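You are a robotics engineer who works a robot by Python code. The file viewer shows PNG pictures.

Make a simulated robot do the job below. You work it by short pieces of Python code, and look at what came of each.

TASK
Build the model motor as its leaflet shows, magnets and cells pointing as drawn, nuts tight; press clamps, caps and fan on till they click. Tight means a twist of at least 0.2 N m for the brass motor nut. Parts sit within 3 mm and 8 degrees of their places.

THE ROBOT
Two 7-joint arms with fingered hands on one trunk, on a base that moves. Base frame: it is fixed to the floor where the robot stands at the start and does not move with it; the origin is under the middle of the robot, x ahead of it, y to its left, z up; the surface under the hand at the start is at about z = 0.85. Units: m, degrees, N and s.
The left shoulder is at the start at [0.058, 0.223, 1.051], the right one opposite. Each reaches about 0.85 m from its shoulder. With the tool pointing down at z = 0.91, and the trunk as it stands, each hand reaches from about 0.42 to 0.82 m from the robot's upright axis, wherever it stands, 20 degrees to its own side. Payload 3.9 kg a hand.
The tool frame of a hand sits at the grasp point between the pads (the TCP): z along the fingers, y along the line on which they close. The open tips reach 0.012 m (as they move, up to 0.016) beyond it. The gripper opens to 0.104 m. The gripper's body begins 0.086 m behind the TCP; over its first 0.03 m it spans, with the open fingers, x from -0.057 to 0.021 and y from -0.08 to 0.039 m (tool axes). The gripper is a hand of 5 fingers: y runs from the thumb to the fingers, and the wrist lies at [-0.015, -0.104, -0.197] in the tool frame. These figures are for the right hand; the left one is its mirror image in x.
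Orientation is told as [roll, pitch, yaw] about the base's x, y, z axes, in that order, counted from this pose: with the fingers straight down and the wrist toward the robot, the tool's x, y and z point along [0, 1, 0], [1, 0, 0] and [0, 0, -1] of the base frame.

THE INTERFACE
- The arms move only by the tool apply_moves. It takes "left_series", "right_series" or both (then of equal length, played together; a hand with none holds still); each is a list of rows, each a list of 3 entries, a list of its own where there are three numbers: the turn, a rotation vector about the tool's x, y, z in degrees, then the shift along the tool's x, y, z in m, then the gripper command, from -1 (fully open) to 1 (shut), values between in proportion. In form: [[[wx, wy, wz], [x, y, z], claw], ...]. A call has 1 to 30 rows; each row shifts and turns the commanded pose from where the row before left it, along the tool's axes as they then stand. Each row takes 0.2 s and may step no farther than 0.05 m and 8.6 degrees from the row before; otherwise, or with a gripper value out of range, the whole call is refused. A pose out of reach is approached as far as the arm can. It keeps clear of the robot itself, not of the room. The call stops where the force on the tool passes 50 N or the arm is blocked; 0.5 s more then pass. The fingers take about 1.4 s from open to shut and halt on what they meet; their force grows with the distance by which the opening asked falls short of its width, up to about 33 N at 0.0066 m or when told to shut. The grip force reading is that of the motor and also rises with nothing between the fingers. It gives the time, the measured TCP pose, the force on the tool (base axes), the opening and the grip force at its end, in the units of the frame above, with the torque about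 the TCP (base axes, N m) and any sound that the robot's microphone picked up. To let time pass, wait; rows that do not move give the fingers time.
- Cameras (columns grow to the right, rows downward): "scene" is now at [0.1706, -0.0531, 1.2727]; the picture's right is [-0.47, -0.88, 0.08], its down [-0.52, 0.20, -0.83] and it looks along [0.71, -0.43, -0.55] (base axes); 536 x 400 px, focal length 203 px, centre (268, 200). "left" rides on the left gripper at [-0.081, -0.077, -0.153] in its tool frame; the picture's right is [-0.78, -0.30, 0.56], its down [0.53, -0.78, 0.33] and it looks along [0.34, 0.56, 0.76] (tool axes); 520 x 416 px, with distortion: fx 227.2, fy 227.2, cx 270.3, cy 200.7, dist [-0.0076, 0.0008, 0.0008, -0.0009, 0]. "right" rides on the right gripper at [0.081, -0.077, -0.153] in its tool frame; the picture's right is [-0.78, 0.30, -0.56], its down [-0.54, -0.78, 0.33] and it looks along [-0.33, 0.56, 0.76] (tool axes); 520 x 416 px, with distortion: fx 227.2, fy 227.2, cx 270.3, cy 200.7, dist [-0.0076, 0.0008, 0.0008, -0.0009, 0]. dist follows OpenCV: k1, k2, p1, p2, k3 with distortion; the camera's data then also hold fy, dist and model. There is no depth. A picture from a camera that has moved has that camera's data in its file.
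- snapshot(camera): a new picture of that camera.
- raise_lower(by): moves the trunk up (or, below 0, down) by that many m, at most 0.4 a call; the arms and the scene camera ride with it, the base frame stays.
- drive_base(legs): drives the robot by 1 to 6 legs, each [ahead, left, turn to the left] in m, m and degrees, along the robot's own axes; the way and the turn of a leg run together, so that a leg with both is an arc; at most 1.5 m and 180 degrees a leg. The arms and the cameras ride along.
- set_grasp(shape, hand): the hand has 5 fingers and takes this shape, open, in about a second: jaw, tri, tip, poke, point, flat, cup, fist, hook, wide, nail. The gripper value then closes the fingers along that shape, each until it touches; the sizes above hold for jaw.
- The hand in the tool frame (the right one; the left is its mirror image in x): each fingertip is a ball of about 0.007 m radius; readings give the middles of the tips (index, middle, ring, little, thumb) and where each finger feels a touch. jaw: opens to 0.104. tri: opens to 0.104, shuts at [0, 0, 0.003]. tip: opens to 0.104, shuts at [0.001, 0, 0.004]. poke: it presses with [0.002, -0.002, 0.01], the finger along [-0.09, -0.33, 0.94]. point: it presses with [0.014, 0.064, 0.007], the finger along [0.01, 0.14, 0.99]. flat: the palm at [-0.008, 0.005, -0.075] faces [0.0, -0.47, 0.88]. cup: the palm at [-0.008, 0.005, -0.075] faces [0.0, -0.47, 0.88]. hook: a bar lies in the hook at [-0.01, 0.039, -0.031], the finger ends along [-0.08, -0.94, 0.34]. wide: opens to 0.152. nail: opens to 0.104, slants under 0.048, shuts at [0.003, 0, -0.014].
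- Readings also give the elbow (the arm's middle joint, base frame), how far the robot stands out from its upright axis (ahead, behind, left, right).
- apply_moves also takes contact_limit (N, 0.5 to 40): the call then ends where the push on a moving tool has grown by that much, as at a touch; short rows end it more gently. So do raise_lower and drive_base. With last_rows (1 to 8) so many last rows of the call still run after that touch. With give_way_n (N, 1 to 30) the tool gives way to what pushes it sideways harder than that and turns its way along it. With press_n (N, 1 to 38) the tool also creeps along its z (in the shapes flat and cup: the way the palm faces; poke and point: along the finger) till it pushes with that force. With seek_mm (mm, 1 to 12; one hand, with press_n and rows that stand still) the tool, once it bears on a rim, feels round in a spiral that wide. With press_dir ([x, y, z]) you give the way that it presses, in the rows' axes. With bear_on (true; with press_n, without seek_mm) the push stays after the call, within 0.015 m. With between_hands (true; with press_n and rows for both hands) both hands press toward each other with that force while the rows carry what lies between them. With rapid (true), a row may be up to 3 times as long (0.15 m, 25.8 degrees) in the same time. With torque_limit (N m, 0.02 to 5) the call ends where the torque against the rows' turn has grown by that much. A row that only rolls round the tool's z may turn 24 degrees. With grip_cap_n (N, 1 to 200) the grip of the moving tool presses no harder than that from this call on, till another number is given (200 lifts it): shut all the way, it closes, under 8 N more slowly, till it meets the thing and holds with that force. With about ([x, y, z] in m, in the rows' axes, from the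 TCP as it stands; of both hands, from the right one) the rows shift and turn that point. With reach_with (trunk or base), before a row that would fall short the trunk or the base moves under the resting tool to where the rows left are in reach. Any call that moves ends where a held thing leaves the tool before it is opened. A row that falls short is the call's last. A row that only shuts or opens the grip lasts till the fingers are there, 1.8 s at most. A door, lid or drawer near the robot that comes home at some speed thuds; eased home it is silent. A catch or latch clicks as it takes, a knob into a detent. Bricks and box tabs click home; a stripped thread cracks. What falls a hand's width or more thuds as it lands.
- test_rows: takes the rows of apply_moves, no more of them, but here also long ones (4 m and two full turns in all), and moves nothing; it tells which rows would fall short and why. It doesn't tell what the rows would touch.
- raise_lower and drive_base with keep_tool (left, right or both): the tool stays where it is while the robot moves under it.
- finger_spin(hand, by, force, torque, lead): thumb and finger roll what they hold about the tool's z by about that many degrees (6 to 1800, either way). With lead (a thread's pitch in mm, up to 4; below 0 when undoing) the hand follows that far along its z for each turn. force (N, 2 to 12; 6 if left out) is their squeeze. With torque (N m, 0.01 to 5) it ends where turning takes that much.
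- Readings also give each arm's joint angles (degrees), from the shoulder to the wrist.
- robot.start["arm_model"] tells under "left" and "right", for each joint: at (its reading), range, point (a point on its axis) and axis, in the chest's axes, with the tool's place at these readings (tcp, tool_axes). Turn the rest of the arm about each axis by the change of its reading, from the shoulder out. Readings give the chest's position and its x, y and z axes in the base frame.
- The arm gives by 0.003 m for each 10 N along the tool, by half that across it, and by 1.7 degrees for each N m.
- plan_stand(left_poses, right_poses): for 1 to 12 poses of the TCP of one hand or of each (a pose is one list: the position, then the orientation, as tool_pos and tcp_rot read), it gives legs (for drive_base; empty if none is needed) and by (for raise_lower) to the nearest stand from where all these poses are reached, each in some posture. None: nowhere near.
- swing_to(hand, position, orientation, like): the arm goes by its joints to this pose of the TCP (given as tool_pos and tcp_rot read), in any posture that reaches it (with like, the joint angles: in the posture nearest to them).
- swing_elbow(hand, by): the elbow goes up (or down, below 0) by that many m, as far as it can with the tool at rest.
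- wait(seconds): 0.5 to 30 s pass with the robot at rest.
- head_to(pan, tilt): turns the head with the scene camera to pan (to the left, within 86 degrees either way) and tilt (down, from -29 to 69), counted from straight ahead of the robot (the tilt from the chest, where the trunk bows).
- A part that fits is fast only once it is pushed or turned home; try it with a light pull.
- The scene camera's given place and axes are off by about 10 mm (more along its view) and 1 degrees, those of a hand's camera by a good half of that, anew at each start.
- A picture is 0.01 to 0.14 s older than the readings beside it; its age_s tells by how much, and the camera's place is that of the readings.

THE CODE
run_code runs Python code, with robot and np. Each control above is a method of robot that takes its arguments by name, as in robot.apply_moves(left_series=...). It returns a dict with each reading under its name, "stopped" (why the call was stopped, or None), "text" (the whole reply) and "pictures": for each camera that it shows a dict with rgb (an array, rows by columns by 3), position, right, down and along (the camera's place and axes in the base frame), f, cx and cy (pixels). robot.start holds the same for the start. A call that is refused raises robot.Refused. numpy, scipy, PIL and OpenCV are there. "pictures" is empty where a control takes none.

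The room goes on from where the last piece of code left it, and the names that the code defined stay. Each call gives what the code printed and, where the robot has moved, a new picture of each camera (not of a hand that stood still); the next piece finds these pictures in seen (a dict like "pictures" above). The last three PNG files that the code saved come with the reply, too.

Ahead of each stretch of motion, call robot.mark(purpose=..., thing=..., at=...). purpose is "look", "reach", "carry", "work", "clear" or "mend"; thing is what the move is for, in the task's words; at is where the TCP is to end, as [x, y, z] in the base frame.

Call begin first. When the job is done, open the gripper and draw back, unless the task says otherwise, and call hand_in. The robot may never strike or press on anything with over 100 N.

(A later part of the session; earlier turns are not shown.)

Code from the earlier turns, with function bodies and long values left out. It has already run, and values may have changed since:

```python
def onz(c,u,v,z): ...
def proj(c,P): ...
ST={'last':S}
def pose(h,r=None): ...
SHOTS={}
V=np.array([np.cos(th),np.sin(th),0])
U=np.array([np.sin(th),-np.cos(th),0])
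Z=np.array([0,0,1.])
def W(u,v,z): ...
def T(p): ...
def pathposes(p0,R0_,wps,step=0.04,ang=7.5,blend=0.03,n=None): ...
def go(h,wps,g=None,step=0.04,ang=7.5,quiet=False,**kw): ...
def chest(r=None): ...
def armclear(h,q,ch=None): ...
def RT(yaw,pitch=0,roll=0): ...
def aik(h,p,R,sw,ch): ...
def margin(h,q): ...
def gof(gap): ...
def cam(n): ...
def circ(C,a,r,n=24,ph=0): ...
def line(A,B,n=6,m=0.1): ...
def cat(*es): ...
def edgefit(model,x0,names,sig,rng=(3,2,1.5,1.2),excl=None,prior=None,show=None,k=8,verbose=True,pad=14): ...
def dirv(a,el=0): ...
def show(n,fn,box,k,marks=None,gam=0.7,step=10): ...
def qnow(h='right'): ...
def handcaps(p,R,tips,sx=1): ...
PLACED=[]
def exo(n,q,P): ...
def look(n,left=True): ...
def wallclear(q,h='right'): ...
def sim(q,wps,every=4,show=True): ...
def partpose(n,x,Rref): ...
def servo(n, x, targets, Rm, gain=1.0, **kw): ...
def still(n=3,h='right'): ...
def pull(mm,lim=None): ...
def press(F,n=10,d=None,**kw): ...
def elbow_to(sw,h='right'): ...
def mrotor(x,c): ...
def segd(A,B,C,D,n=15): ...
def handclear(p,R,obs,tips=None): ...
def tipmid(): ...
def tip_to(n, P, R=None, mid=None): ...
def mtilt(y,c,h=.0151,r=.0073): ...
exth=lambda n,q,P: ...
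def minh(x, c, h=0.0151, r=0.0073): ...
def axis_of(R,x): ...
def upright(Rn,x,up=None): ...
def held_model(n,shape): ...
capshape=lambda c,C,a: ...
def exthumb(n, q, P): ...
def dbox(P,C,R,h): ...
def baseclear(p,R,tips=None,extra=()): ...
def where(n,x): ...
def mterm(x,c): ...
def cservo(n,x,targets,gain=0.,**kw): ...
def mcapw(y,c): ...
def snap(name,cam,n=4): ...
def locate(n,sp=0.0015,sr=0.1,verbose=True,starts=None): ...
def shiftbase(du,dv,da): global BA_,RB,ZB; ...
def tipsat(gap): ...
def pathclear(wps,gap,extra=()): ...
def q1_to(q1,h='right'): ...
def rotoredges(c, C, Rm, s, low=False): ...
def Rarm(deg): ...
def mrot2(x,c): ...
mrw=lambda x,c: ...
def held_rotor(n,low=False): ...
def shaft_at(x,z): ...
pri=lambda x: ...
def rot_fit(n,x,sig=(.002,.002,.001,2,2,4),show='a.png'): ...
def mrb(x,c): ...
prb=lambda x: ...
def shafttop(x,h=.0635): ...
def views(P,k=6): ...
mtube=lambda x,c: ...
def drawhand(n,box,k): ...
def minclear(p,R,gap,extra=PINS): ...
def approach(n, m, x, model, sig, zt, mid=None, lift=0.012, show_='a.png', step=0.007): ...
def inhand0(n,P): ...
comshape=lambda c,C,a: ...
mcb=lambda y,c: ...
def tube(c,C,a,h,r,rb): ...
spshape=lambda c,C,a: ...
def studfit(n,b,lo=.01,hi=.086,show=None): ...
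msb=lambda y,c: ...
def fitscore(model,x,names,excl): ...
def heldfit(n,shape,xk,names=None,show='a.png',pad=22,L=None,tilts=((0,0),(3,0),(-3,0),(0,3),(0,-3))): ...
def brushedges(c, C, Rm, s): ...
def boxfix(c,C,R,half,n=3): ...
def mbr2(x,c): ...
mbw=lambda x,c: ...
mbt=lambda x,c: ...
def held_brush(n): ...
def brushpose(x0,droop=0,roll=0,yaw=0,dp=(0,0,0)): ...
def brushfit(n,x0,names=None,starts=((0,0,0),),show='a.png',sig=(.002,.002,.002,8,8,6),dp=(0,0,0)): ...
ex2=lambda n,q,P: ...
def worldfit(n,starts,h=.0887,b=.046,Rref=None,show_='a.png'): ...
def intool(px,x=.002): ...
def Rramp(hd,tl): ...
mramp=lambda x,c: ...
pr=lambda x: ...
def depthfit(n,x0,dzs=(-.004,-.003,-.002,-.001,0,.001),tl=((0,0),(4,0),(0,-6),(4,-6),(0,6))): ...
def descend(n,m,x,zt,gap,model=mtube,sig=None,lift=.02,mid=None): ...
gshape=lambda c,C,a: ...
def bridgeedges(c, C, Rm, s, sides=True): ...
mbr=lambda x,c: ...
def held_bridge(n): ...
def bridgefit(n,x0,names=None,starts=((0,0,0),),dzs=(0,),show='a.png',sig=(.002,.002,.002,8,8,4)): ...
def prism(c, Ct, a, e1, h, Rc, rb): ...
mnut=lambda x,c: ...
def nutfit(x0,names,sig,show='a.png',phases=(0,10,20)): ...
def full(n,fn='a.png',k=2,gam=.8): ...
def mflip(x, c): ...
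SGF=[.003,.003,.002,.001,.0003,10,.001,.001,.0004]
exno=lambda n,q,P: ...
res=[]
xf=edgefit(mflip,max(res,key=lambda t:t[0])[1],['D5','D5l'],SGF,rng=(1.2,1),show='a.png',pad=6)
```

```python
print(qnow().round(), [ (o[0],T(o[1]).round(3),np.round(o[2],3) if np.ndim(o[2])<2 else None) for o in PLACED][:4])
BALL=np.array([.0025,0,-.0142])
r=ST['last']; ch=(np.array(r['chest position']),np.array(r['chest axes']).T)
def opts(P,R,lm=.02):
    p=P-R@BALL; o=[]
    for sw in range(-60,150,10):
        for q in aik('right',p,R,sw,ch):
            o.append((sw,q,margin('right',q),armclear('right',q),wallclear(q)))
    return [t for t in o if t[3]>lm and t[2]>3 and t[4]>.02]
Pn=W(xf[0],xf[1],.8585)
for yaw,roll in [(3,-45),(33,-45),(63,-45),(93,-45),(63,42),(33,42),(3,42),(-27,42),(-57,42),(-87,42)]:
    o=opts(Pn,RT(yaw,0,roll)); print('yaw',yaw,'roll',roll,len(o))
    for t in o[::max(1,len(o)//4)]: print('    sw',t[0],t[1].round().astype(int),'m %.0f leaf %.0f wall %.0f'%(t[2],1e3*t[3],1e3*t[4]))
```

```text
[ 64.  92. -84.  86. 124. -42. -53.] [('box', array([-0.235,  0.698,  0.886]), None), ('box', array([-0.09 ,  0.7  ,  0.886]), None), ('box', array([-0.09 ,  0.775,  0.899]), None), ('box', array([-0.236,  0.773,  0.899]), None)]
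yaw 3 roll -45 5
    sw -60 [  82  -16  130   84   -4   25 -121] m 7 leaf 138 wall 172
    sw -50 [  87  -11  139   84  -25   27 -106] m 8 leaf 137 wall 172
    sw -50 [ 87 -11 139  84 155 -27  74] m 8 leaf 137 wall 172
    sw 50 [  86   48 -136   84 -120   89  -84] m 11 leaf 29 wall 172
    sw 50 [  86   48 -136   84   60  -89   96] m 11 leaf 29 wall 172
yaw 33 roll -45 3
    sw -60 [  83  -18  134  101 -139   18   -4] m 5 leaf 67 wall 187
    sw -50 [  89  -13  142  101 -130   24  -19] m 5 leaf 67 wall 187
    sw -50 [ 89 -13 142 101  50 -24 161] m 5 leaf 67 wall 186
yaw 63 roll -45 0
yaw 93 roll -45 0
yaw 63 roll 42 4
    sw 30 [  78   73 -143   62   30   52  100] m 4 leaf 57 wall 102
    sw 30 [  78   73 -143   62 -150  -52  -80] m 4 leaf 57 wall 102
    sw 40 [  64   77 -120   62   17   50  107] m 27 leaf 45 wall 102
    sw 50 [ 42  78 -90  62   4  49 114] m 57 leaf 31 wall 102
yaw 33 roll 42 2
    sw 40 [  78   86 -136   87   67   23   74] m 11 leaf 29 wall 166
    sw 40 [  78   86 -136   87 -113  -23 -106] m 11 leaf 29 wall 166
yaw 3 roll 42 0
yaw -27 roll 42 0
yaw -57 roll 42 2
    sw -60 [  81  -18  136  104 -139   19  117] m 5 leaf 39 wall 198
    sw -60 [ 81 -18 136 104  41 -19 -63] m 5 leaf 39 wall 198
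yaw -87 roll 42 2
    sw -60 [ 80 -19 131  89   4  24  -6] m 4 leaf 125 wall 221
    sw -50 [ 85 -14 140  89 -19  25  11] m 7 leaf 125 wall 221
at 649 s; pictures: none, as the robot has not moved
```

```python
def opts(P,R,lm=.02,sws=range(20,150,10)):
    p=P-R@BALL; o=[]
    for sw in sws:
        for q in aik('right',p,R,sw,chest()):
            if q[5]<0 and q[4]>0 or True: o.append((sw,q,margin('right',q),armclear('right',q),wallclear(q)))
    return [t for t in o if t[3]>lm and t[2]>5 and t[4]>.03]
def best(o):
    o=[t for t in o if t[1][5]<0]
    if not o: return '-'
    t=max(o,key=lambda t:min(t[2],1e3*t[3]*.5)); return 'sw %d %s m %.0f leaf %.0f'%(t[0],t[1].round().astype(int),t[2],1e3*t[3])
for yaw in (33,63,93,123,153):
    for roll in (-45,-30,-15,0,15,30):
        print(yaw,roll,best(opts(Pn,RT(yaw,-2,roll))))
print()
for uv in [(0.0,.77),(0,.87),(-.05,.92),(-.02,.68),(-.05,.6),(-.15,.6),(-.25,.6)]:
    for yaw in (0,30,60,90,120,150):
        for roll in (-55,42):
            b=best(opts(W(*uv,.864),RT(yaw,-2,roll)))
            if b!='-': print(uv,yaw,roll,b)
```

```text
33 -45 -
33 -30 -
33 -15 -
33 0 -
33 15 sw 40 [-55 102  -2 101 -16 -21 149] m 11 leaf 25
33 30 sw 50 [ -12   89  -38   94  -72   -9 -159] m 13 leaf 21
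63 -45 -
63 -30 -
63 -15 -
63 0 sw 60 [ -3  88 -38  98  48 -13  41] m 46 leaf 26
63 15 sw 60 [ -5  86 -35  87 140 -16 -43] m 24 leaf 35
63 30 -
93 -45 -
93 -30 sw 30 [-58 109  -5 103 -46 -29 113] m 8 leaf 20
93 -15 sw 60 [-10  88 -31  95  98  -8 -41] m 49 leaf 29
93 0 sw 60 [ 42  86 -81  84 143 -25 -75] m 21 leaf 48
93 15 sw 70 [ 23  78 -54  69 141 -48 -71] m 23 leaf 23
93 30 -
123 -45 -
123 -30 -
123 -15 sw 70 [   2   81  -33   81  136  -39 -106] m 28 leaf 30
123 0 sw 60 [  62   78 -100   68  149  -52 -104] m 15 leaf 49
123 15 sw 60 [  62   67 -100   49  150  -72  -98] m 14 leaf 27
123 30 -
153 -45 -
153 -30 sw 60 [  41   81  -80   71  159  -52 -154] m 5 leaf 43
153 -15 sw 60 [  63   75 -101   64  150  -62 -137] m 14 leaf 45
153 0 sw 60 [  67   67 -105   52  145  -75 -125] m 19 leaf 35
153 15 -
153 30 -

(0.0, 0.77) 0 -55 sw 50 [  80   38 -133   70   65  -97   88] m 14 leaf 37
(0.0, 0.77) 60 42 sw 40 [  71   76 -127   66 -156  -44  -77] m 8 leaf 51
(0.0, 0.77) 150 -55 sw 40 [  72   81 -130   77 -147  -47  151] m 17 leaf 43
(0, 0.87) 0 -55 sw 40 [  76   34 -137   43   68  -84   70] m 10 leaf 21
(0, 0.87) 30 -55 sw 50 [  79   51 -131   75   34  -79   74] m 16 leaf 21
(0, 0.87) 30 42 sw 40 [  67   76 -123   63 -131  -28  -80] m 24 leaf 48
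(0, 0.87) 90 -55 sw 50 [  66   78 -118   90  -37  -37   77] m 29 leaf 22
(0, 0.87) 120 -55 sw 40 [  73   79 -130   74 -111  -34  138] m 17 leaf 46
(0, 0.87) 150 -55 sw 30 [  63   67 -128   41 -145  -68  163] m 9 leaf 22
(-0.05, 0.92) 30 -55 sw 40 [  79   39 -138   52   47  -66   67] m 9 leaf 29
(-0.05, 0.92) 60 -55 sw 50 [  77   57 -128   73    8  -54   68] m 19 leaf 31
(-0.05, 0.92) 90 -55 sw 50 [  71   69 -121   74  -36  -29   83] m 26 leaf 39
(-0.05, 0.92) 120 -55 sw 40 [  69   68 -126   56 -120  -35  155] m 17 leaf 36
(-0.02, 0.68) 0 -55 sw 50 [  83   31 -137   80   74 -102  101] m 10 leaf 58
(-0.02, 0.68) 30 -55 sw 50 [  85   35 -141  100   48 -100  100] m 6 leaf 46
(-0.02, 0.68) 60 42 sw 50 [  54   83 -106   89 -158  -26  -83] m 6 leaf 22
(-0.05, 0.6) 0 -55 sw 50 [  84   20 -138   81   85 -103  110] m 9 leaf 92
(-0.05, 0.6) 30 -55 sw 60 [  80   26 -134  100   54 -109  104] m 6 leaf 60
(-0.05, 0.6) 60 -55 sw 60 [  78   33 -138  115   22 -109   93] m 6 leaf 29
(-0.05, 0.6) 120 42 sw 60 [  67   59 -110   67  157  -68  -71] m 7 leaf 21
(-0.15, 0.6) 0 -55 sw 50 [  78    6 -135   51   85 -106   92] m 9 leaf 129
(-0.15, 0.6) 30 -55 sw 60 [  79   15 -130   78   57 -105   91] m 10 leaf 98
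(-0.15, 0.6) 60 -55 sw 60 [  80   23 -134   99   30 -100   85] m 13 leaf 69
(-0.25, 0.6) 0 42 sw 50 [  86   29 -141   98   15  -69 -166] m 6 leaf 73
(-0.25, 0.6) 30 -55 sw 60 [  74    0 -127   43   57  -97   72] m 18 leaf 148
(-0.25, 0.6) 60 -55 sw 70 [  74   16 -120   76   28  -94   69] m 21 leaf 82
(-0.25, 0.6) 60 42 sw 50 [  82   47 -134   81  -96  -15 -118] m 13 leaf 22
(-0.25, 0.6) 90 -55 sw 60 [  80   26 -132   94    7  -77   68] m 15 leaf 58
(-0.25, 0.6) 90 42 sw 40 [  80   35 -139   53 -155  -47  -70] m 8 leaf 37
(-0.25, 0.6) 120 -55 sw 50 [  85   37 -140   98  -23  -53   71] m 7 leaf 38
at 649 s; pictures: none, as the robot has not moved
```

```python
c=cam('D5')
for nm,px in [('board FL',(77,244.5)),('board BL',(310,347)),('board L mid',(193,295))]: print(nm,T(onz(c,*px,.858)).round(4))
for px in [(81,305.5),(145,328.5),(24.5,382),(104.5,401)]: print('peg',T(onz(c,*px,.868)).round(3))
print('base corners',[T(onz(c,*px,.8727)).round(3) for px in [(118,161),(248.5,236)]])
for o in PLACED: print(o[0],T(o[1]).round(3),[np.round(t,4) for t in o[2:] if np.ndim(t)<2])
snap('D5s','scene'); 
cs=cam('D5s'); qq=proj(cs,c['position'])[0]; print(qq,np.linalg.norm(cs['position']-c['position']),proj(cs,cam('D5l')['position'])[0],np.linalg.norm(cs['position']-cam('D5l')['position']))
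show('D5s','a.png',(255,135,335,215),11); show('D5s','b.png',(95,230,165,300),12)
```

```text
board FL [0.0545 0.6934 0.858 ]
board BL [0.0492 0.9714 0.858 ]
board L mid [0.0518 0.8047 0.858 ]
peg [0.093 0.726 0.868]
peg [0.092 0.778 0.868]
peg [0.142 0.726 0.868]
peg [0.141 0.778 0.868]
base corners [array([-0.024,  0.674,  0.873]), array([-0.03 ,  0.83 ,  0.873])]
box [-0.235  0.698  0.886] [array([0.025, 0.012, 0.012])]
box [-0.09   0.7    0.886] [array([0.025, 0.012, 0.012])]
box [-0.09   0.775  0.899] [array([0.035 , 0.008 , 0.0062])]
box [-0.236  0.773  0.899] [array([0.035 , 0.008 , 0.0062])]
box [-0.09   0.775  0.898] [array([0.008 , 0.0165, 0.013 ])]
box [-0.236  0.773  0.898] [array([0.008 , 0.0165, 0.013 ])]
cyl [-0.279  0.818  0.874] [np.float64(0.0151), np.float64(0.0073)]
cyl [-0.049  0.821  0.875] [np.float64(0.0151), np.float64(0.0073)]
box [-0.163  0.774  0.9  ] [array([0.028 , 0.009 , 0.0085])]
cyl [-0.163  0.774  0.908] [np.float64(0.057), np.float64(0.003)]
cyl [-0.163  0.774  0.909] [np.float64(0.0238), np.float64(0.009)]
cyl [-0.162  0.728  0.873] [np.float64(0.0453), np.float64(0.008)]
cyl [-0.164  0.82   0.873] [np.float64(0.0453), np.float64(0.008)]
[287.933  181.8331] 0.6244877743877288 [136.0292 263.6851] 0.5704913376188218
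at 649 s; pictures: a.png, b.png
```

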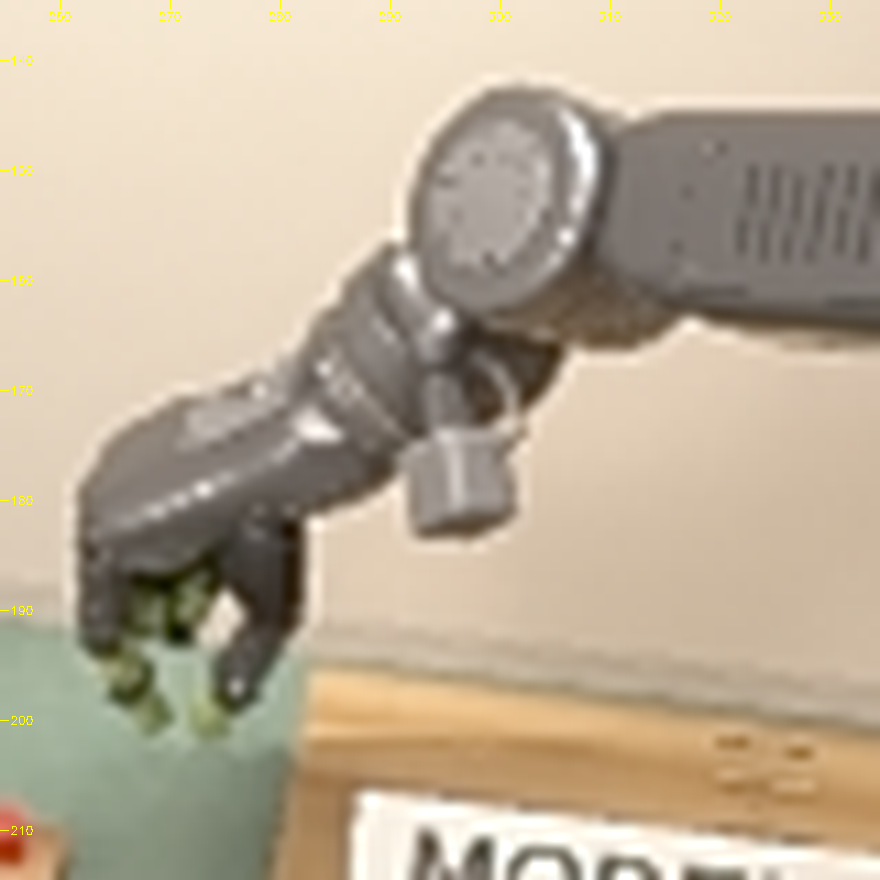

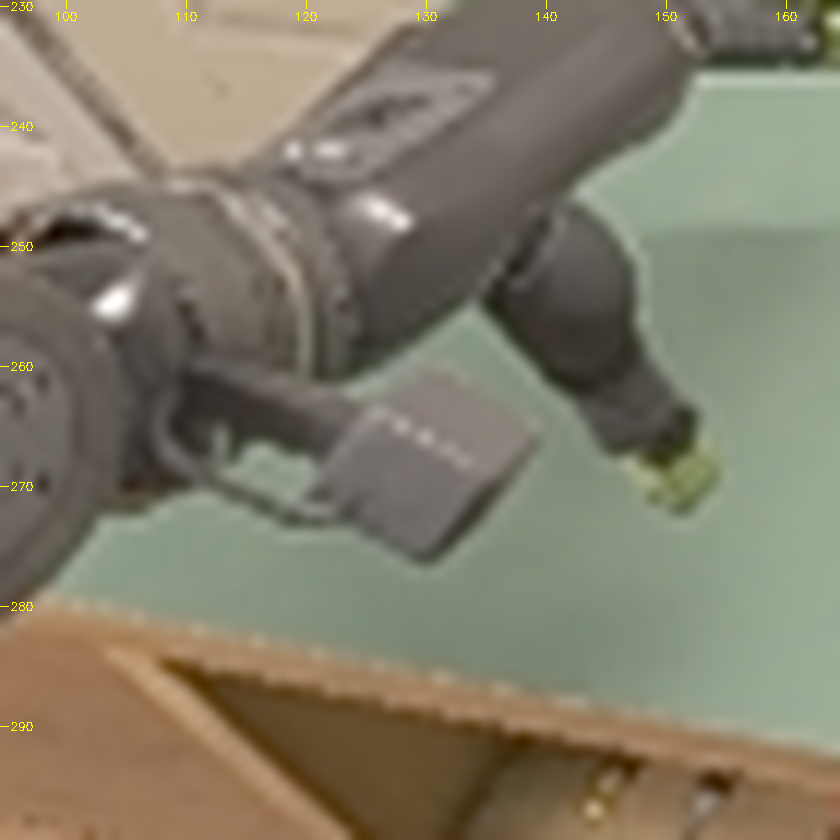

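```python
TIPC=np.array([[1.0,9.5,4.5],[-9.5,-4,-47],[-24.6,-6.7,-56],[-36.5,-8,-62],[0.3,-10,3.2]])*1e-3
TIPO=np.array([[-.6,23,4.4],[-9.5,-4,-47],[-24.6,-6.7,-56],[-36.5,-8,-62],[0,-23,3]])*1e-3
NAILO=np.array([[2,24,-13.5],[-9,-4,-47],[-24.6,-6.7,-56],[-36.5,-8,-62],[2.2,-24,-14.7]])*1e-3
ZT=.851
OBS={'base':((-.298,.675,.84),(-.028,.836,.873)),'board':((.050,.693,.84),(.5,.972,.858)),'redcap':((-.057,.813,.87),(-.041,.829,.891)),'magR':((-.13,.757,.87),(-.047,.793,.912)),
     'cellR':((-.125,.685,.87),(-.055,.715,.899)),'frame':((-.18,.70,.87),(-.147,.845,.966)),'wall':((-1,1.003,0),(1,2,2))}
for i,(a,b) in enumerate([(.093,.726),(.092,.778),(.142,.726),(.141,.778)]): OBS['peg%d'%i]=((a-.003,b-.003,.85),(a+.003,b+.003,.869))
def clear2(p,R,tips):
    caps=handcaps(p,R,tips); cp=p+R@np.array([.085,-.084,-.162]); caps=caps+[(cp,cp,.021)]; t=np.linspace(0,1,9)[:,None]; o={}
    for k,(A,B,r) in enumerate(caps):
        X=np.array([T(x) for x in A+(B-A)*t])
        for nm,(lo,hi) in OBS.items():
            d=np.linalg.norm(np.maximum(0,np.maximum(np.array(lo)-X,X-np.array(hi))),axis=1).min()-r
            if d<o.get(nm,(.02,))[0]: o[nm]=(d,k)
        if k not in (0,12):
            d=X[:,2].min()-ZT-r
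            if d<o.get('table',(.02,))[0]: o['table']=(d,k)
    return {k:(round(1e3*v[0]),v[1]) for k,v in o.items()}
def chk(wps,tips,start=None,n=8):
    p,R=start or pose('right')
    for pp,RR in pathposes(p,R,wps,n=n): print('    ',T(pp).round(3),clear2(pp,RR,tips))
BT=np.array([.0007,-.0005,.0038])
S0=W(xf[0],xf[1],0); S1=W(-.012,.925,0); d=(S1-S0)/np.linalg.norm(S1-S0); psi=np.degrees(np.arctan2(-T(d)[0],T(d)[1])); print(psi)
def atb(P,R,b=BT): return (P-R@b,R)
Ra=RT(90+psi,-3,0); Rb=RT(90+psi,-3,-22); hb=ZT+.0115
wp1=[atb(S0-d*.026+Z*(hb+.02),Ra),atb(S0-d*.026+Z*hb,Ra)]
wp2=[atb(S1-d*.017+Z*hb,Rb)]
q=sim(qnow(),wp1,every=2); q2=sim(q,wp2,every=2); chk(wp2,TIPC,wp1[-1])
for nm,tips,b in (('tip',TIPO,BT),('nail',NAILO,BALL)):
  for yaw in (75,90,105):
    Rp=RT(yaw,-2,-48); w=atb(S1+Z*(ZT+.008),Rp,b); print(nm,yaw,clear2(*w,tips)); q3=sim(q2,[(w[0]+Z*.02,Rp),w],show=False)
```

```text
13.493185647749888
   [0.025 0.791 0.934] yaw   95 [ 62  92 -88  88 130 -38 -62] sw 69 leaf 73 wall 132
   [0.029 0.756 0.895] yaw  102 [ 59  91 -92  90 139 -34 -76] sw 64 leaf 63 wall 154
   [0.03  0.748 0.866] yaw  103 [ 57  89 -95  88 145 -31 -84] sw 60 leaf 53 wall 159
   err 0.0002 min leaf 53 wall 122 margin 19 end [ 57  89 -95  88 145 -31 -84] sw 60
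   [0.027 0.764 0.866] yaw  103 [ 57  88 -95  86 145 -31 -85] sw 61 leaf 56 wall 150
   [0.014 0.817 0.866] yaw  103 [ 57  85 -93  78 147 -30 -92] sw 62 leaf 61 wall 121
   [0.    0.874 0.866] yaw  103 [  57   80  -91   68  151  -30 -102] sw 63 leaf 51 wall 90
   [-0.008  0.908  0.866] yaw  103 [  55   76  -89   60  154  -30 -108] sw 64 leaf 41 wall 62
   err 0.0002 min leaf 41 wall 62 margin 10 end [  55   76  -89   60  154  -30 -108] sw 64
     [0.027 0.761 0.866] {'base': (16, 2), 'table': (10, 1), 'board': (3, 12)}
     [0.022 0.783 0.866] {'base': (13, 1), 'table': (10, 1), 'board': (7, 12)}
     [0.016 0.807 0.866] {'base': (8, 1), 'redcap': (17, 2), 'magR': (15, 2), 'table': (10, 1), 'board': (11, 13)}
     [0.01  0.831 0.866] {'base': (4, 1), 'redcap': (4, 2), 'table': (10, 1), 'magR': (20, 2), 'board': (15, 13)}
     [0.005 0.855 0.866] {'base': (2, 1), 'redcap': (2, 2), 'table': (10, 1), 'board': (20, 13)}
     [-0.001  0.879  0.866] {'table': (10, 1)}
     [-0.006  0.898  0.866] {'table': (10, 1)}
     [-0.008  0.908  0.866] {'table': (10, 1)}
tip 75 {'table': (5, 13)}
   err 0.0217 min leaf 44 wall 63 margin 0 end [  91   66 -147   82  164   37  -97] sw 41
tip 90 {'table': (5, 13)}
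   err 0.0002 min leaf 43 wall 63 margin 11 end [  67   77 -113   79  144   21  -98] sw 54
tip 105 {'table': (5, 13), 'board': (19, 13)}
   err 0.0035 min leaf -11 wall 64 margin 0 end [   6   73  -33   72  163   -7 -147] sw 77
nail 75 {'table': (4, 13)}
   err 0.0120 min leaf 44 wall 55 margin 0 end [  88   65 -147   77  164   35  -93] sw 38
nail 90 {'table': (4, 13), 'board': (15, 17), 'peg1': (12, 17)}
   err 0.0000 min leaf 26 wall 58 margin 10 end [  46   75  -87   74  143   15 -104] sw 61
nail 105 {'table': (4, 13), 'board': (15, 17), 'peg1': (10, 17), 'peg3': (15, 17)}
   err 0.0025 min leaf -21 wall 62 margin 0 end [  12   70  -38   66  164  -10 -149] sw 79
at 649 s; pictures: none, as the robot has not moved
```

```python
out=[]
for uv in [(-.012,.925),(-.012,.90),(-.05,.92),(-.09,.92)]:
  for yaw in (75,85,95,105,115,125,135,145):
    Rp=RT(yaw,-2,-50); p=W(*uv,ZT+.008)-Rp@BT; cl=clear2(p,Rp,TIPO)
    L=[]
    for sw in range(30,100,5):
        for q in aik('right',p,Rp,sw,chest()):
            if q[4]>0 and q[6]<0 and q[2]<0 and margin('right',q)>4:
                a=armclear('right',q)
                if a>.015: L.append('%d:(%d,%d,%d|%d)'%(sw,q[4],q[5],q[6],1e3*a))
    print(uv,yaw,{k:v[0] for k,v in cl.items() if v[0]<12 and k!='table'},' '.join(L))
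```

```text
(-0.012, 0.925) 75 {} 
(-0.012, 0.925) 85 {} 45:(151,30,-95|47) 50:(152,29,-101|43) 55:(154,27,-107|38) 60:(157,26,-114|31) 65:(159,25,-121|23)
(-0.012, 0.925) 95 {} 45:(125,23,-78|51) 50:(126,20,-83|45) 55:(128,18,-89|38) 60:(131,15,-96|31) 65:(135,13,-105|22)
(-0.012, 0.925) 105 {} 40:(91,24,-48|58) 45:(87,21,-48|53) 50:(83,18,-47|46) 55:(77,15,-45|40) 60:(70,12,-42|30) 65:(59,9,-35|18)
(-0.012, 0.925) 115 {} 40:(61,30,-24|57) 45:(54,27,-21|50) 50:(46,25,-17|42) 55:(37,23,-12|34) 60:(28,22,-6|25)
(-0.012, 0.925) 125 {} 35:(47,42,-13|50) 40:(41,40,-10|44) 45:(34,39,-7|38) 50:(27,37,-4|31) 55:(20,36,0|24)
(-0.012, 0.925) 135 {} 30:(40,56,-7|32) 35:(34,55,-5|28) 40:(29,54,-3|24) 45:(23,53,-1|20)
(-0.012, 0.925) 145 {} 
(-0.012, 0.9) 75 {'redcap': 6} 
(-0.012, 0.9) 85 {'redcap': 6} 45:(153,35,-98|39) 50:(155,33,-104|35) 55:(156,32,-109|30) 60:(158,31,-116|25)
(-0.012, 0.9) 95 {'redcap': 9, 'peg0': 8} 45:(132,27,-86|43) 50:(133,24,-91|38) 55:(135,22,-97|34) 60:(138,19,-104|26) 65:(143,17,-113|17)
(-0.012, 0.9) 105 {'redcap': 10} 45:(99,22,-61|48) 50:(97,19,-62|43) 55:(94,16,-63|35) 60:(91,12,-64|27) 65:(87,9,-64|19)
(-0.012, 0.9) 115 {'peg3': 8} 40:(69,28,-34|57) 45:(63,25,-32|51) 50:(56,22,-28|45) 55:(47,20,-23|38) 60:(37,18,-16|29) 65:(24,16,-7|17)
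(-0.012, 0.9) 125 {'base': 11} 35:(53,38,-20|62) 40:(46,36,-17|56) 45:(39,34,-14|49) 50:(32,33,-10|41) 55:(24,31,-5|33) 60:(15,31,0|24)
(-0.012, 0.9) 135 {'base': 11} 30:(44,51,-13|51) 35:(38,50,-11|47) 40:(32,48,-8|41) 45:(25,47,-6|36) 50:(19,46,-3|29) 55:(13,46,0|22)
(-0.012, 0.9) 145 {} 30:(33,65,-8|26) 35:(28,64,-6|22) 40:(22,64,-4|19) 45:(17,63,-2|15)
(-0.05, 0.92) 75 {'base': 7} 
(-0.05, 0.92) 85 {} 45:(157,31,-98|46) 50:(159,30,-103|44)
(-0.05, 0.92) 95 {} 45:(134,24,-83|52) 50:(135,22,-89|47) 55:(137,19,-95|41) 60:(141,17,-103|33) 65:(145,15,-112|22)
(-0.05, 0.92) 105 {'peg1': 11} 40:(100,23,-53|59) 45:(97,20,-54|54) 50:(94,17,-55|49) 55:(91,14,-56|40) 60:(86,11,-56|30) 65:(81,8,-54|20)
(-0.05, 0.92) 115 {'peg1': 11} 40:(67,27,-27|57) 45:(60,25,-24|50) 50:(53,22,-21|42) 55:(44,20,-16|34) 60:(34,19,-9|25) 65:(22,17,-2|16)
(-0.05, 0.92) 125 {} 35:(51,39,-14|50) 40:(45,37,-11|45) 45:(38,36,-8|39) 50:(31,34,-5|32) 55:(23,33,-1|25)
(-0.05, 0.92) 135 {} 30:(43,53,-7|33) 35:(37,52,-5|29) 40:(31,51,-3|25) 45:(25,50,-1|21)
(-0.05, 0.92) 145 {} 
(-0.09, 0.92) 75 {'frame': 2, 'base': 4, 'cellR': -13} 
(-0.09, 0.92) 85 {'frame': 9, 'base': 5} 
(-0.09, 0.92) 95 {} 40:(139,25,-80|54) 45:(140,23,-85|52) 50:(142,21,-92|47) 55:(144,19,-99|41) 60:(148,18,-106|31) 65:(152,16,-115|21)
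(-0.09, 0.92) 105 {} 40:(105,22,-55|58) 45:(103,19,-57|54) 50:(101,16,-59|46) 55:(99,13,-61|37) 60:(97,11,-63|28) 65:(95,8,-65|18)
(-0.09, 0.92) 115 {} 40:(70,26,-27|53) 45:(64,23,-24|46) 50:(56,21,-21|39) 55:(48,19,-16|31) 60:(38,17,-10|23)
(-0.09, 0.92) 125 {} 35:(53,37,-12|45) 40:(46,36,-9|40) 45:(40,34,-7|34) 50:(33,33,-3|28) 55:(25,31,0|21)
(-0.09, 0.92) 135 {} 30:(44,52,-4|25) 35:(38,51,-2|22) 40:(32,50,0|19)
(-0.09, 0.92) 145 {}
at 649 s; pictures: none, as the robot has not moved
```

```python
Ra=RT(100,-4,0); Rb=RT(100,-4,-18); d0=dirv(10)
wp1=[atb(S0-d0*.027+Z*(hb+.025),Ra)]; wp1b=[atb(S0-d0*.027+Z*hb,Ra)]
wp2=[atb(W(.016,.83,hb)-d0*.0165,RT(100,-4,-4)),atb(W(.008,.87,hb)-d0*.0165,RT(100,-4,-10)),atb(W(-.012,.925,hb)-d0*.0165,Rb)]
q=sim(qnow(),wp1+wp1b,show=False); q2=sim(q,wp2,show=False); chk(wp1b,TIPC,wp1[-1],2); chk(wp2,TIPC,wp1b[-1])
robot.mark(purpose='mend',thing='dropped brass nut',at=[float(v) for v in wp1b[0][0]])
go('right',wp1,g=gof(.007),step=.025,grip_cap_n=3)
r=go('right',wp1b,step=.007,contact_limit=2.5)
look('D6'); print(r['right_fingertips'])
x=edgefit(mflip,xf,['D6','D6l'],SGF,excl=exo,show='a.png',pad=30); c=cam('D6'); print('nut in tool',(1e3*c['R'].T@(W(x[0],x[1],x[2])-c['p'])).round(1))
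```

```text
err 0.0001 min leaf 56 wall 120 margin 21 end [ 56  84 -91  83 143 -31 -79] sw 63
   err 0.0000 min leaf 27 wall 43 margin 15 end [  56   71  -85   51  149  -36 -100] sw 69
     [-0.002  0.769  0.879] {'base': (3, 1), 'magR': (-4, 2)}
     [-0.002  0.769  0.866] {'base': (-6, 1), 'magR': (-4, 2), 'table': (11, 1), 'redcap': (12, 11)}
     [-0.002  0.782  0.866] {'base': (-6, 1), 'magR': (-4, 2), 'table': (11, 1), 'redcap': (9, 11)}
     [-0.001  0.803  0.866] {'base': (-5, 1), 'redcap': (8, 2), 'magR': (-3, 2), 'table': (11, 1)}
     [-0.001  0.827  0.866] {'base': (-5, 1), 'redcap': (-7, 2), 'magR': (14, 2), 'table': (11, 1)}
     [-0.005  0.85   0.866] {'base': (-2, 1), 'redcap': (-1, 2), 'table': (11, 1)}
     [-0.011  0.873  0.866] {'base': (19, 1), 'table': (11, 1)}
     [-0.019  0.895  0.866] {'table': (10, 1)}
     [-0.025  0.913  0.866] {'table': (10, 1)}
     [-0.028  0.922  0.866] {'table': (10, 1)}
t 650.9 stopped: None
  right uvz [-0.0019  0.7681  0.8912] xyz [ 0.7206 -0.266   0.8912] rpy [-0.1, -3.8, 79.5] F [-0.4, 0.3, -0.4] Tq [0.01, -0.02, 0.01] gap 0.0061 gf 0.0
   > right joints allow a turn about the tool's z of: [10.0, -130.0]
t 652.6 stopped: None
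  right uvz [-0.0029  0.7699  0.8668] xyz [ 0.7226 -0.2656  0.8668] rpy [0.1, -4.3, 79.4] F [0.2, 0.0, 1.4] Tq [-0.02, 0.03, 0.0] gap 0.0064 gf 0.1
   > right_touch: [-, -, -, -, [0.0035, -0.0177, 0.007]]
   > right joints allow a turn about the tool's z of: [10.0, -130.0]
  locate D6 rot [ 0.01 -0.01  0.1 ] shift mm [-0.9   0.62 -0.71] n 158 score 111 med|r| 0.21
  locate D6l rot [-0.05  0.02  0.07] shift mm [0.21 0.72 1.08] n 243 score 168 med|r| 0.22
[[0.0015, 0.0093, 0.0035], [-0.0096, -0.004, -0.0473], [-0.0246, -0.0067, -0.0559], [-0.0365, -0.0081, -0.0622], [0.0, -0.0109, 0.0033]]
fit [ 0.0268  0.7726  0.8586  0.0083  0.0136 18.0305  0.0075  0.0041  0.0031] +- [0.0001 0.0001 0.0003 0.0003 0.0001 2.5901 0.0001 0.0003 0.0001] n [91, 63]
nut in tool [  3.2 -31.    5.2]
at 653 s; pictures: scene, right, a.png
```

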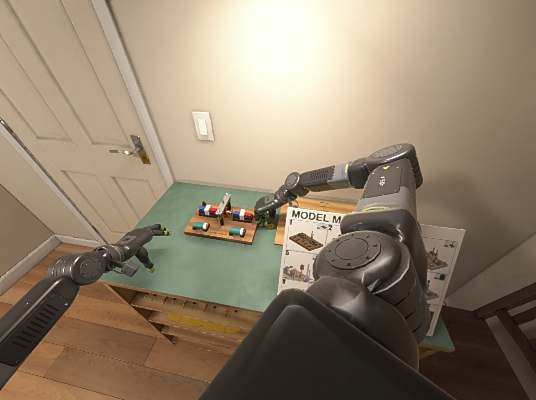

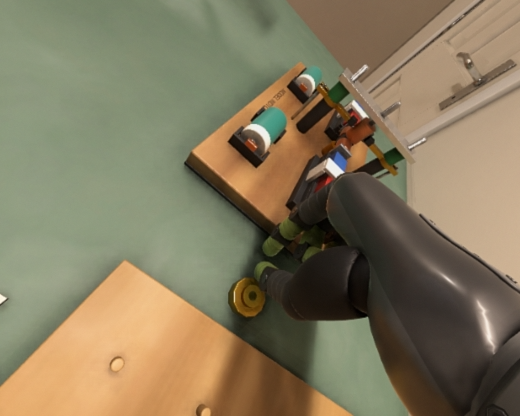

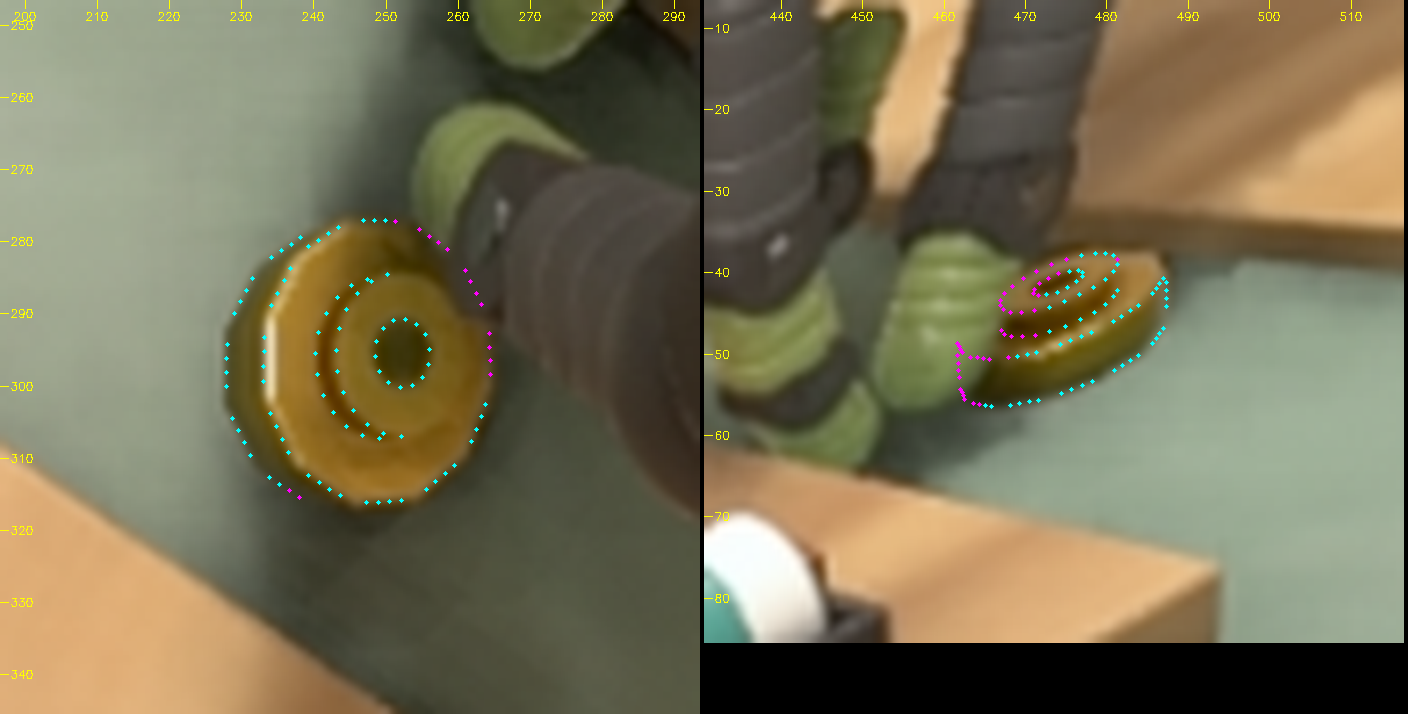

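```python
xf2=x.copy(); S0=W(xf2[0],xf2[1],0); d0=dirv(100); print(T(d0), T(-Ra[:,0]))
p,R=pose('right')
wp1=[(p+Z*.008-V*.008,Ra),(p+Z*.016-V*.018+U*.012,Ra),atb(S0-d0*.027+Z*(hb+.010),Ra)]; wp1b=[atb(S0-d0*.027+Z*hb,Ra)]
wp2=[atb(W(.018,.83,hb)-d0*.0165,RT(100,-4,-4)),atb(W(.009,.87,hb)-d0*.0165,RT(100,-4,-10)),atb(W(-.012,.925,hb)-d0*.0165,Rb)]
q=sim(qnow(),wp1+wp1b,show=False); q2=sim(q,wp2,show=False); chk(wp1+wp1b,TIPC,None,6); print(); chk(wp2,TIPC,wp1b[-1])
full('D6l','a.png')
```

```text
[-0.1736  0.9848  0.    ] [-0.1736  0.9848 -0.    ]
   err 0.0002 min leaf 50 wall 152 margin 16 end [ 52  90 -92  90 148 -28 -85] sw 59
   err 0.0002 min leaf 38 wall 56 margin 12 end [  54   76  -86   58  152  -32 -102] sw 65
     [-0.003  0.765  0.872] {'base': (-3, 1), 'magR': (-5, 2), 'table': (16, 1), 'redcap': (18, 11)}
     [0.003 0.757 0.879] {'base': (5, 1), 'magR': (3, 2)}
     [0.013 0.751 0.882] {'base': (15, 1), 'magR': (15, 2)}
     [0.025 0.748 0.878] {'board': (11, 12)}
     [0.031 0.747 0.872] {'table': (16, 1), 'board': (3, 12)}
     [0.031 0.747 0.866] {'board': (0, 12), 'base': (19, 2), 'table': (11, 1)}

     [0.029 0.76  0.866] {'base': (18, 2), 'table': (11, 1), 'board': (1, 12)}
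     [0.026 0.783 0.866] {'base': (15, 2), 'table': (11, 1), 'board': (4, 12)}
     [0.022 0.808 0.866] {'base': (13, 1), 'redcap': (18, 2), 'table': (11, 1), 'board': (7, 12)}
     [0.017 0.832 0.866] {'base': (9, 1), 'redcap': (9, 2), 'table': (11, 1), 'board': (10, 13)}
     [0.011 0.857 0.866] {'base': (8, 1), 'redcap': (10, 2), 'table': (11, 1), 'board': (15, 13)}
     [0.002 0.88  0.866] {'table': (10, 1)}
     [-0.006  0.899  0.866] {'table': (10, 1)}
     [-0.009  0.908  0.866] {'table': (10, 1)}
at 653 s; pictures: a.png
```

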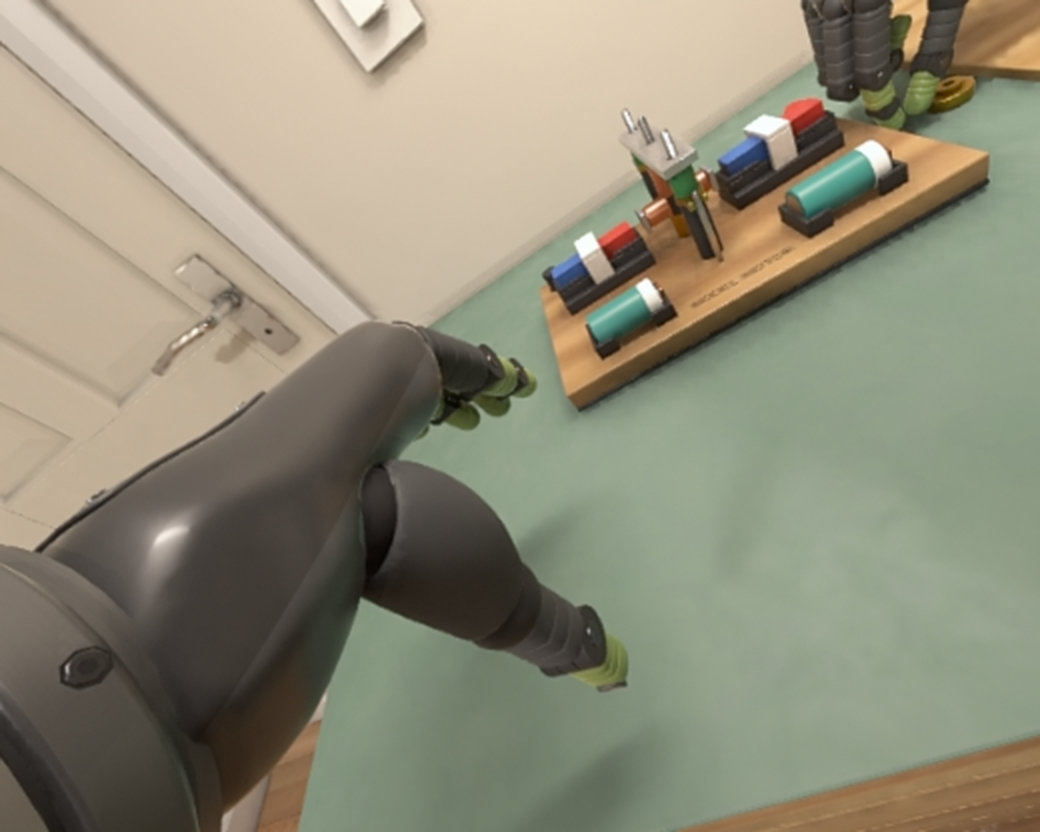

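```python
wp1=[(p+Z*.007-V*.010+U*.001,Ra),(p+Z*.013-V*.020+U*.012,Ra),atb(S0-d0*.026+Z*(hb+.008)-U*.001,Ra)]; wp1b=[atb(S0-d0*.026+Z*hb-U*.001,Ra)]
robot.mark(purpose='mend',thing='dropped brass nut',at=[float(v) for v in wp1b[0][0]])
r=go('right',wp1+wp1b,step=.006,contact_limit=3)
look('D7'); print(r['right_fingertips'])
x=edgefit(mflip,xf2,['D7'],[.003,.003,.0003,.0002,.0001,10,.0002,.0002,.0001],excl=exo,show='a.png',pad=30); c=cam('D7'); print('nut in tool',(1e3*c['R'].T@(W(x[0],x[1],x[2])-c['p'])).round(1))
```

```text
t 655.5 stopped: None
  right uvz [0.0302 0.7464 0.866 ] xyz [ 0.689  -0.2885  0.866 ] rpy [0.1, -3.7, 79.5] F [0.3, -0.1, 0.2] Tq [-0.02, -0.02, 0.02] gap 0.0071 gf 0.1
   > right joints allow a turn about the tool's z of: [10.0, -140.0]
  locate D7 rot [0.   0.01 0.06] shift mm [-0.31  1.58 -0.44] n 165 score 115 med|r| 0.23
  locate D7l rot [-0.09  0.02  0.05] shift mm [0.13 0.45 1.25] n 238 score 161 med|r| 0.24
[[0.0015, 0.0093, 0.0035], [-0.0096, -0.004, -0.0473], [-0.0246, -0.0067, -0.0559], [-0.0365, -0.0081, -0.0622], [-0.0002, -0.0117, 0.0026]]
fit [ 0.0268  0.7726  0.8586  0.0083  0.0136 18.0305  0.0075  0.0041  0.0031] +- [ 0.006   0.006   0.0006  0.0004  0.0002 20.      0.0004  0.0004  0.0002] n [0]
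nut in tool [-24.8  -1.7   6.9]
at 656 s; pictures: scene, right, a.png
```

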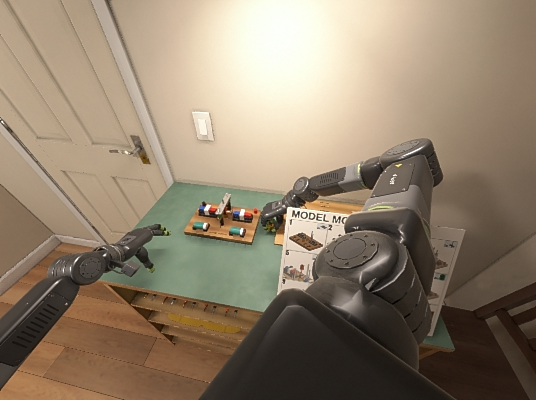

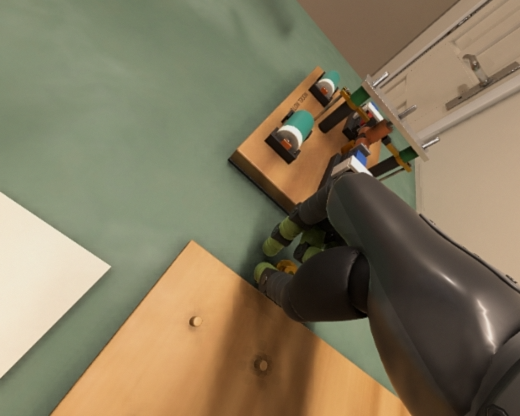

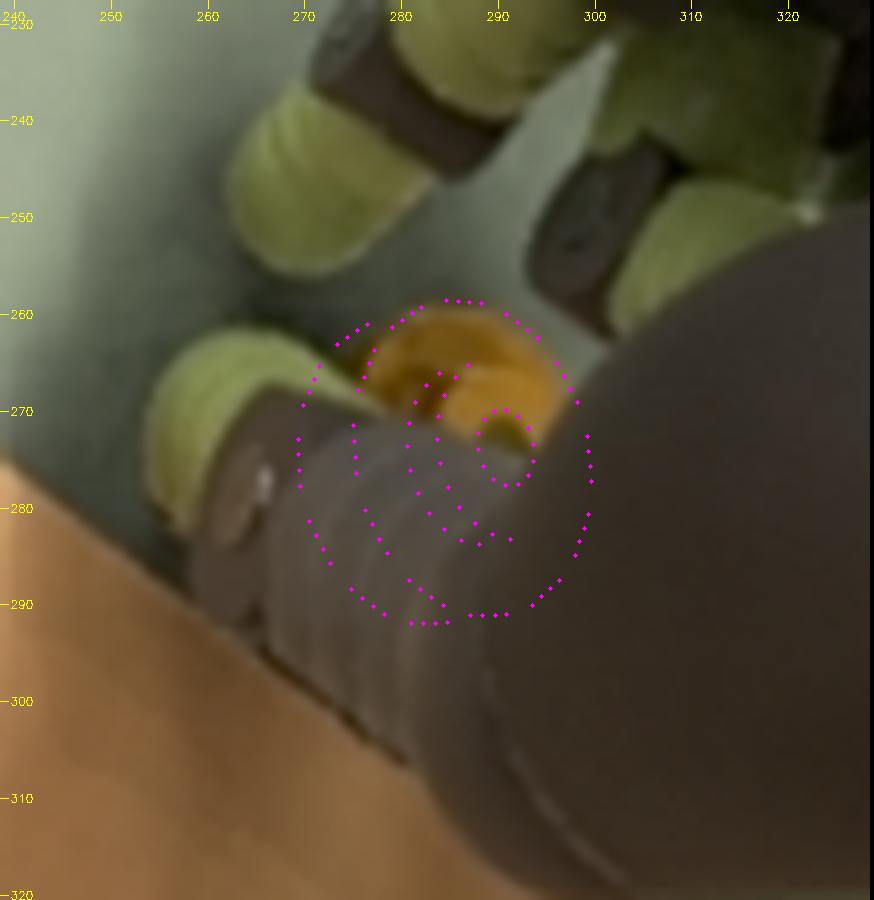

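```python
robot.mark(purpose='mend',thing='dropped brass nut',at=[float(v) for v in wp2[-1][0]])
r=go('right',wp2,step=.008,contact_limit=4)
snap('D8','right'); snap('D8l','left'); locate('D8l'); print(r['right_fingertips'],r['right_joint angles'])
full('D8','a.png'); full('D8l','b.png')
```

```text
t 662.7 stopped: None
  right uvz [-0.0099  0.9086  0.8682] xyz [ 0.8551 -0.3074  0.8682] rpy [-17.9, -4.0, 80.0] F [1.2, -0.9, 0.9] Tq [0.0, 0.01, 0.01] gap 0.0069 gf 0.0
   > right joints allow a turn about the tool's z of: [50.0, -50.0]
  locate D8l rot [-0.08  0.03  0.06] shift mm [0.18 0.53 1.21] n 241 score 165 med|r| 0.24
[[0.0015, 0.0093, 0.0035], [-0.0096, -0.004, -0.0473], [-0.0246, -0.0067, -0.0559], [-0.0365, -0.0081, -0.0622], [-0.0002, -0.0117, 0.0026]] [51.7, 75.8, -82.1, 58.5, 148.8, -33.0, -100.2]
at 663 s; pictures: scene, right, a.png, b.png
```

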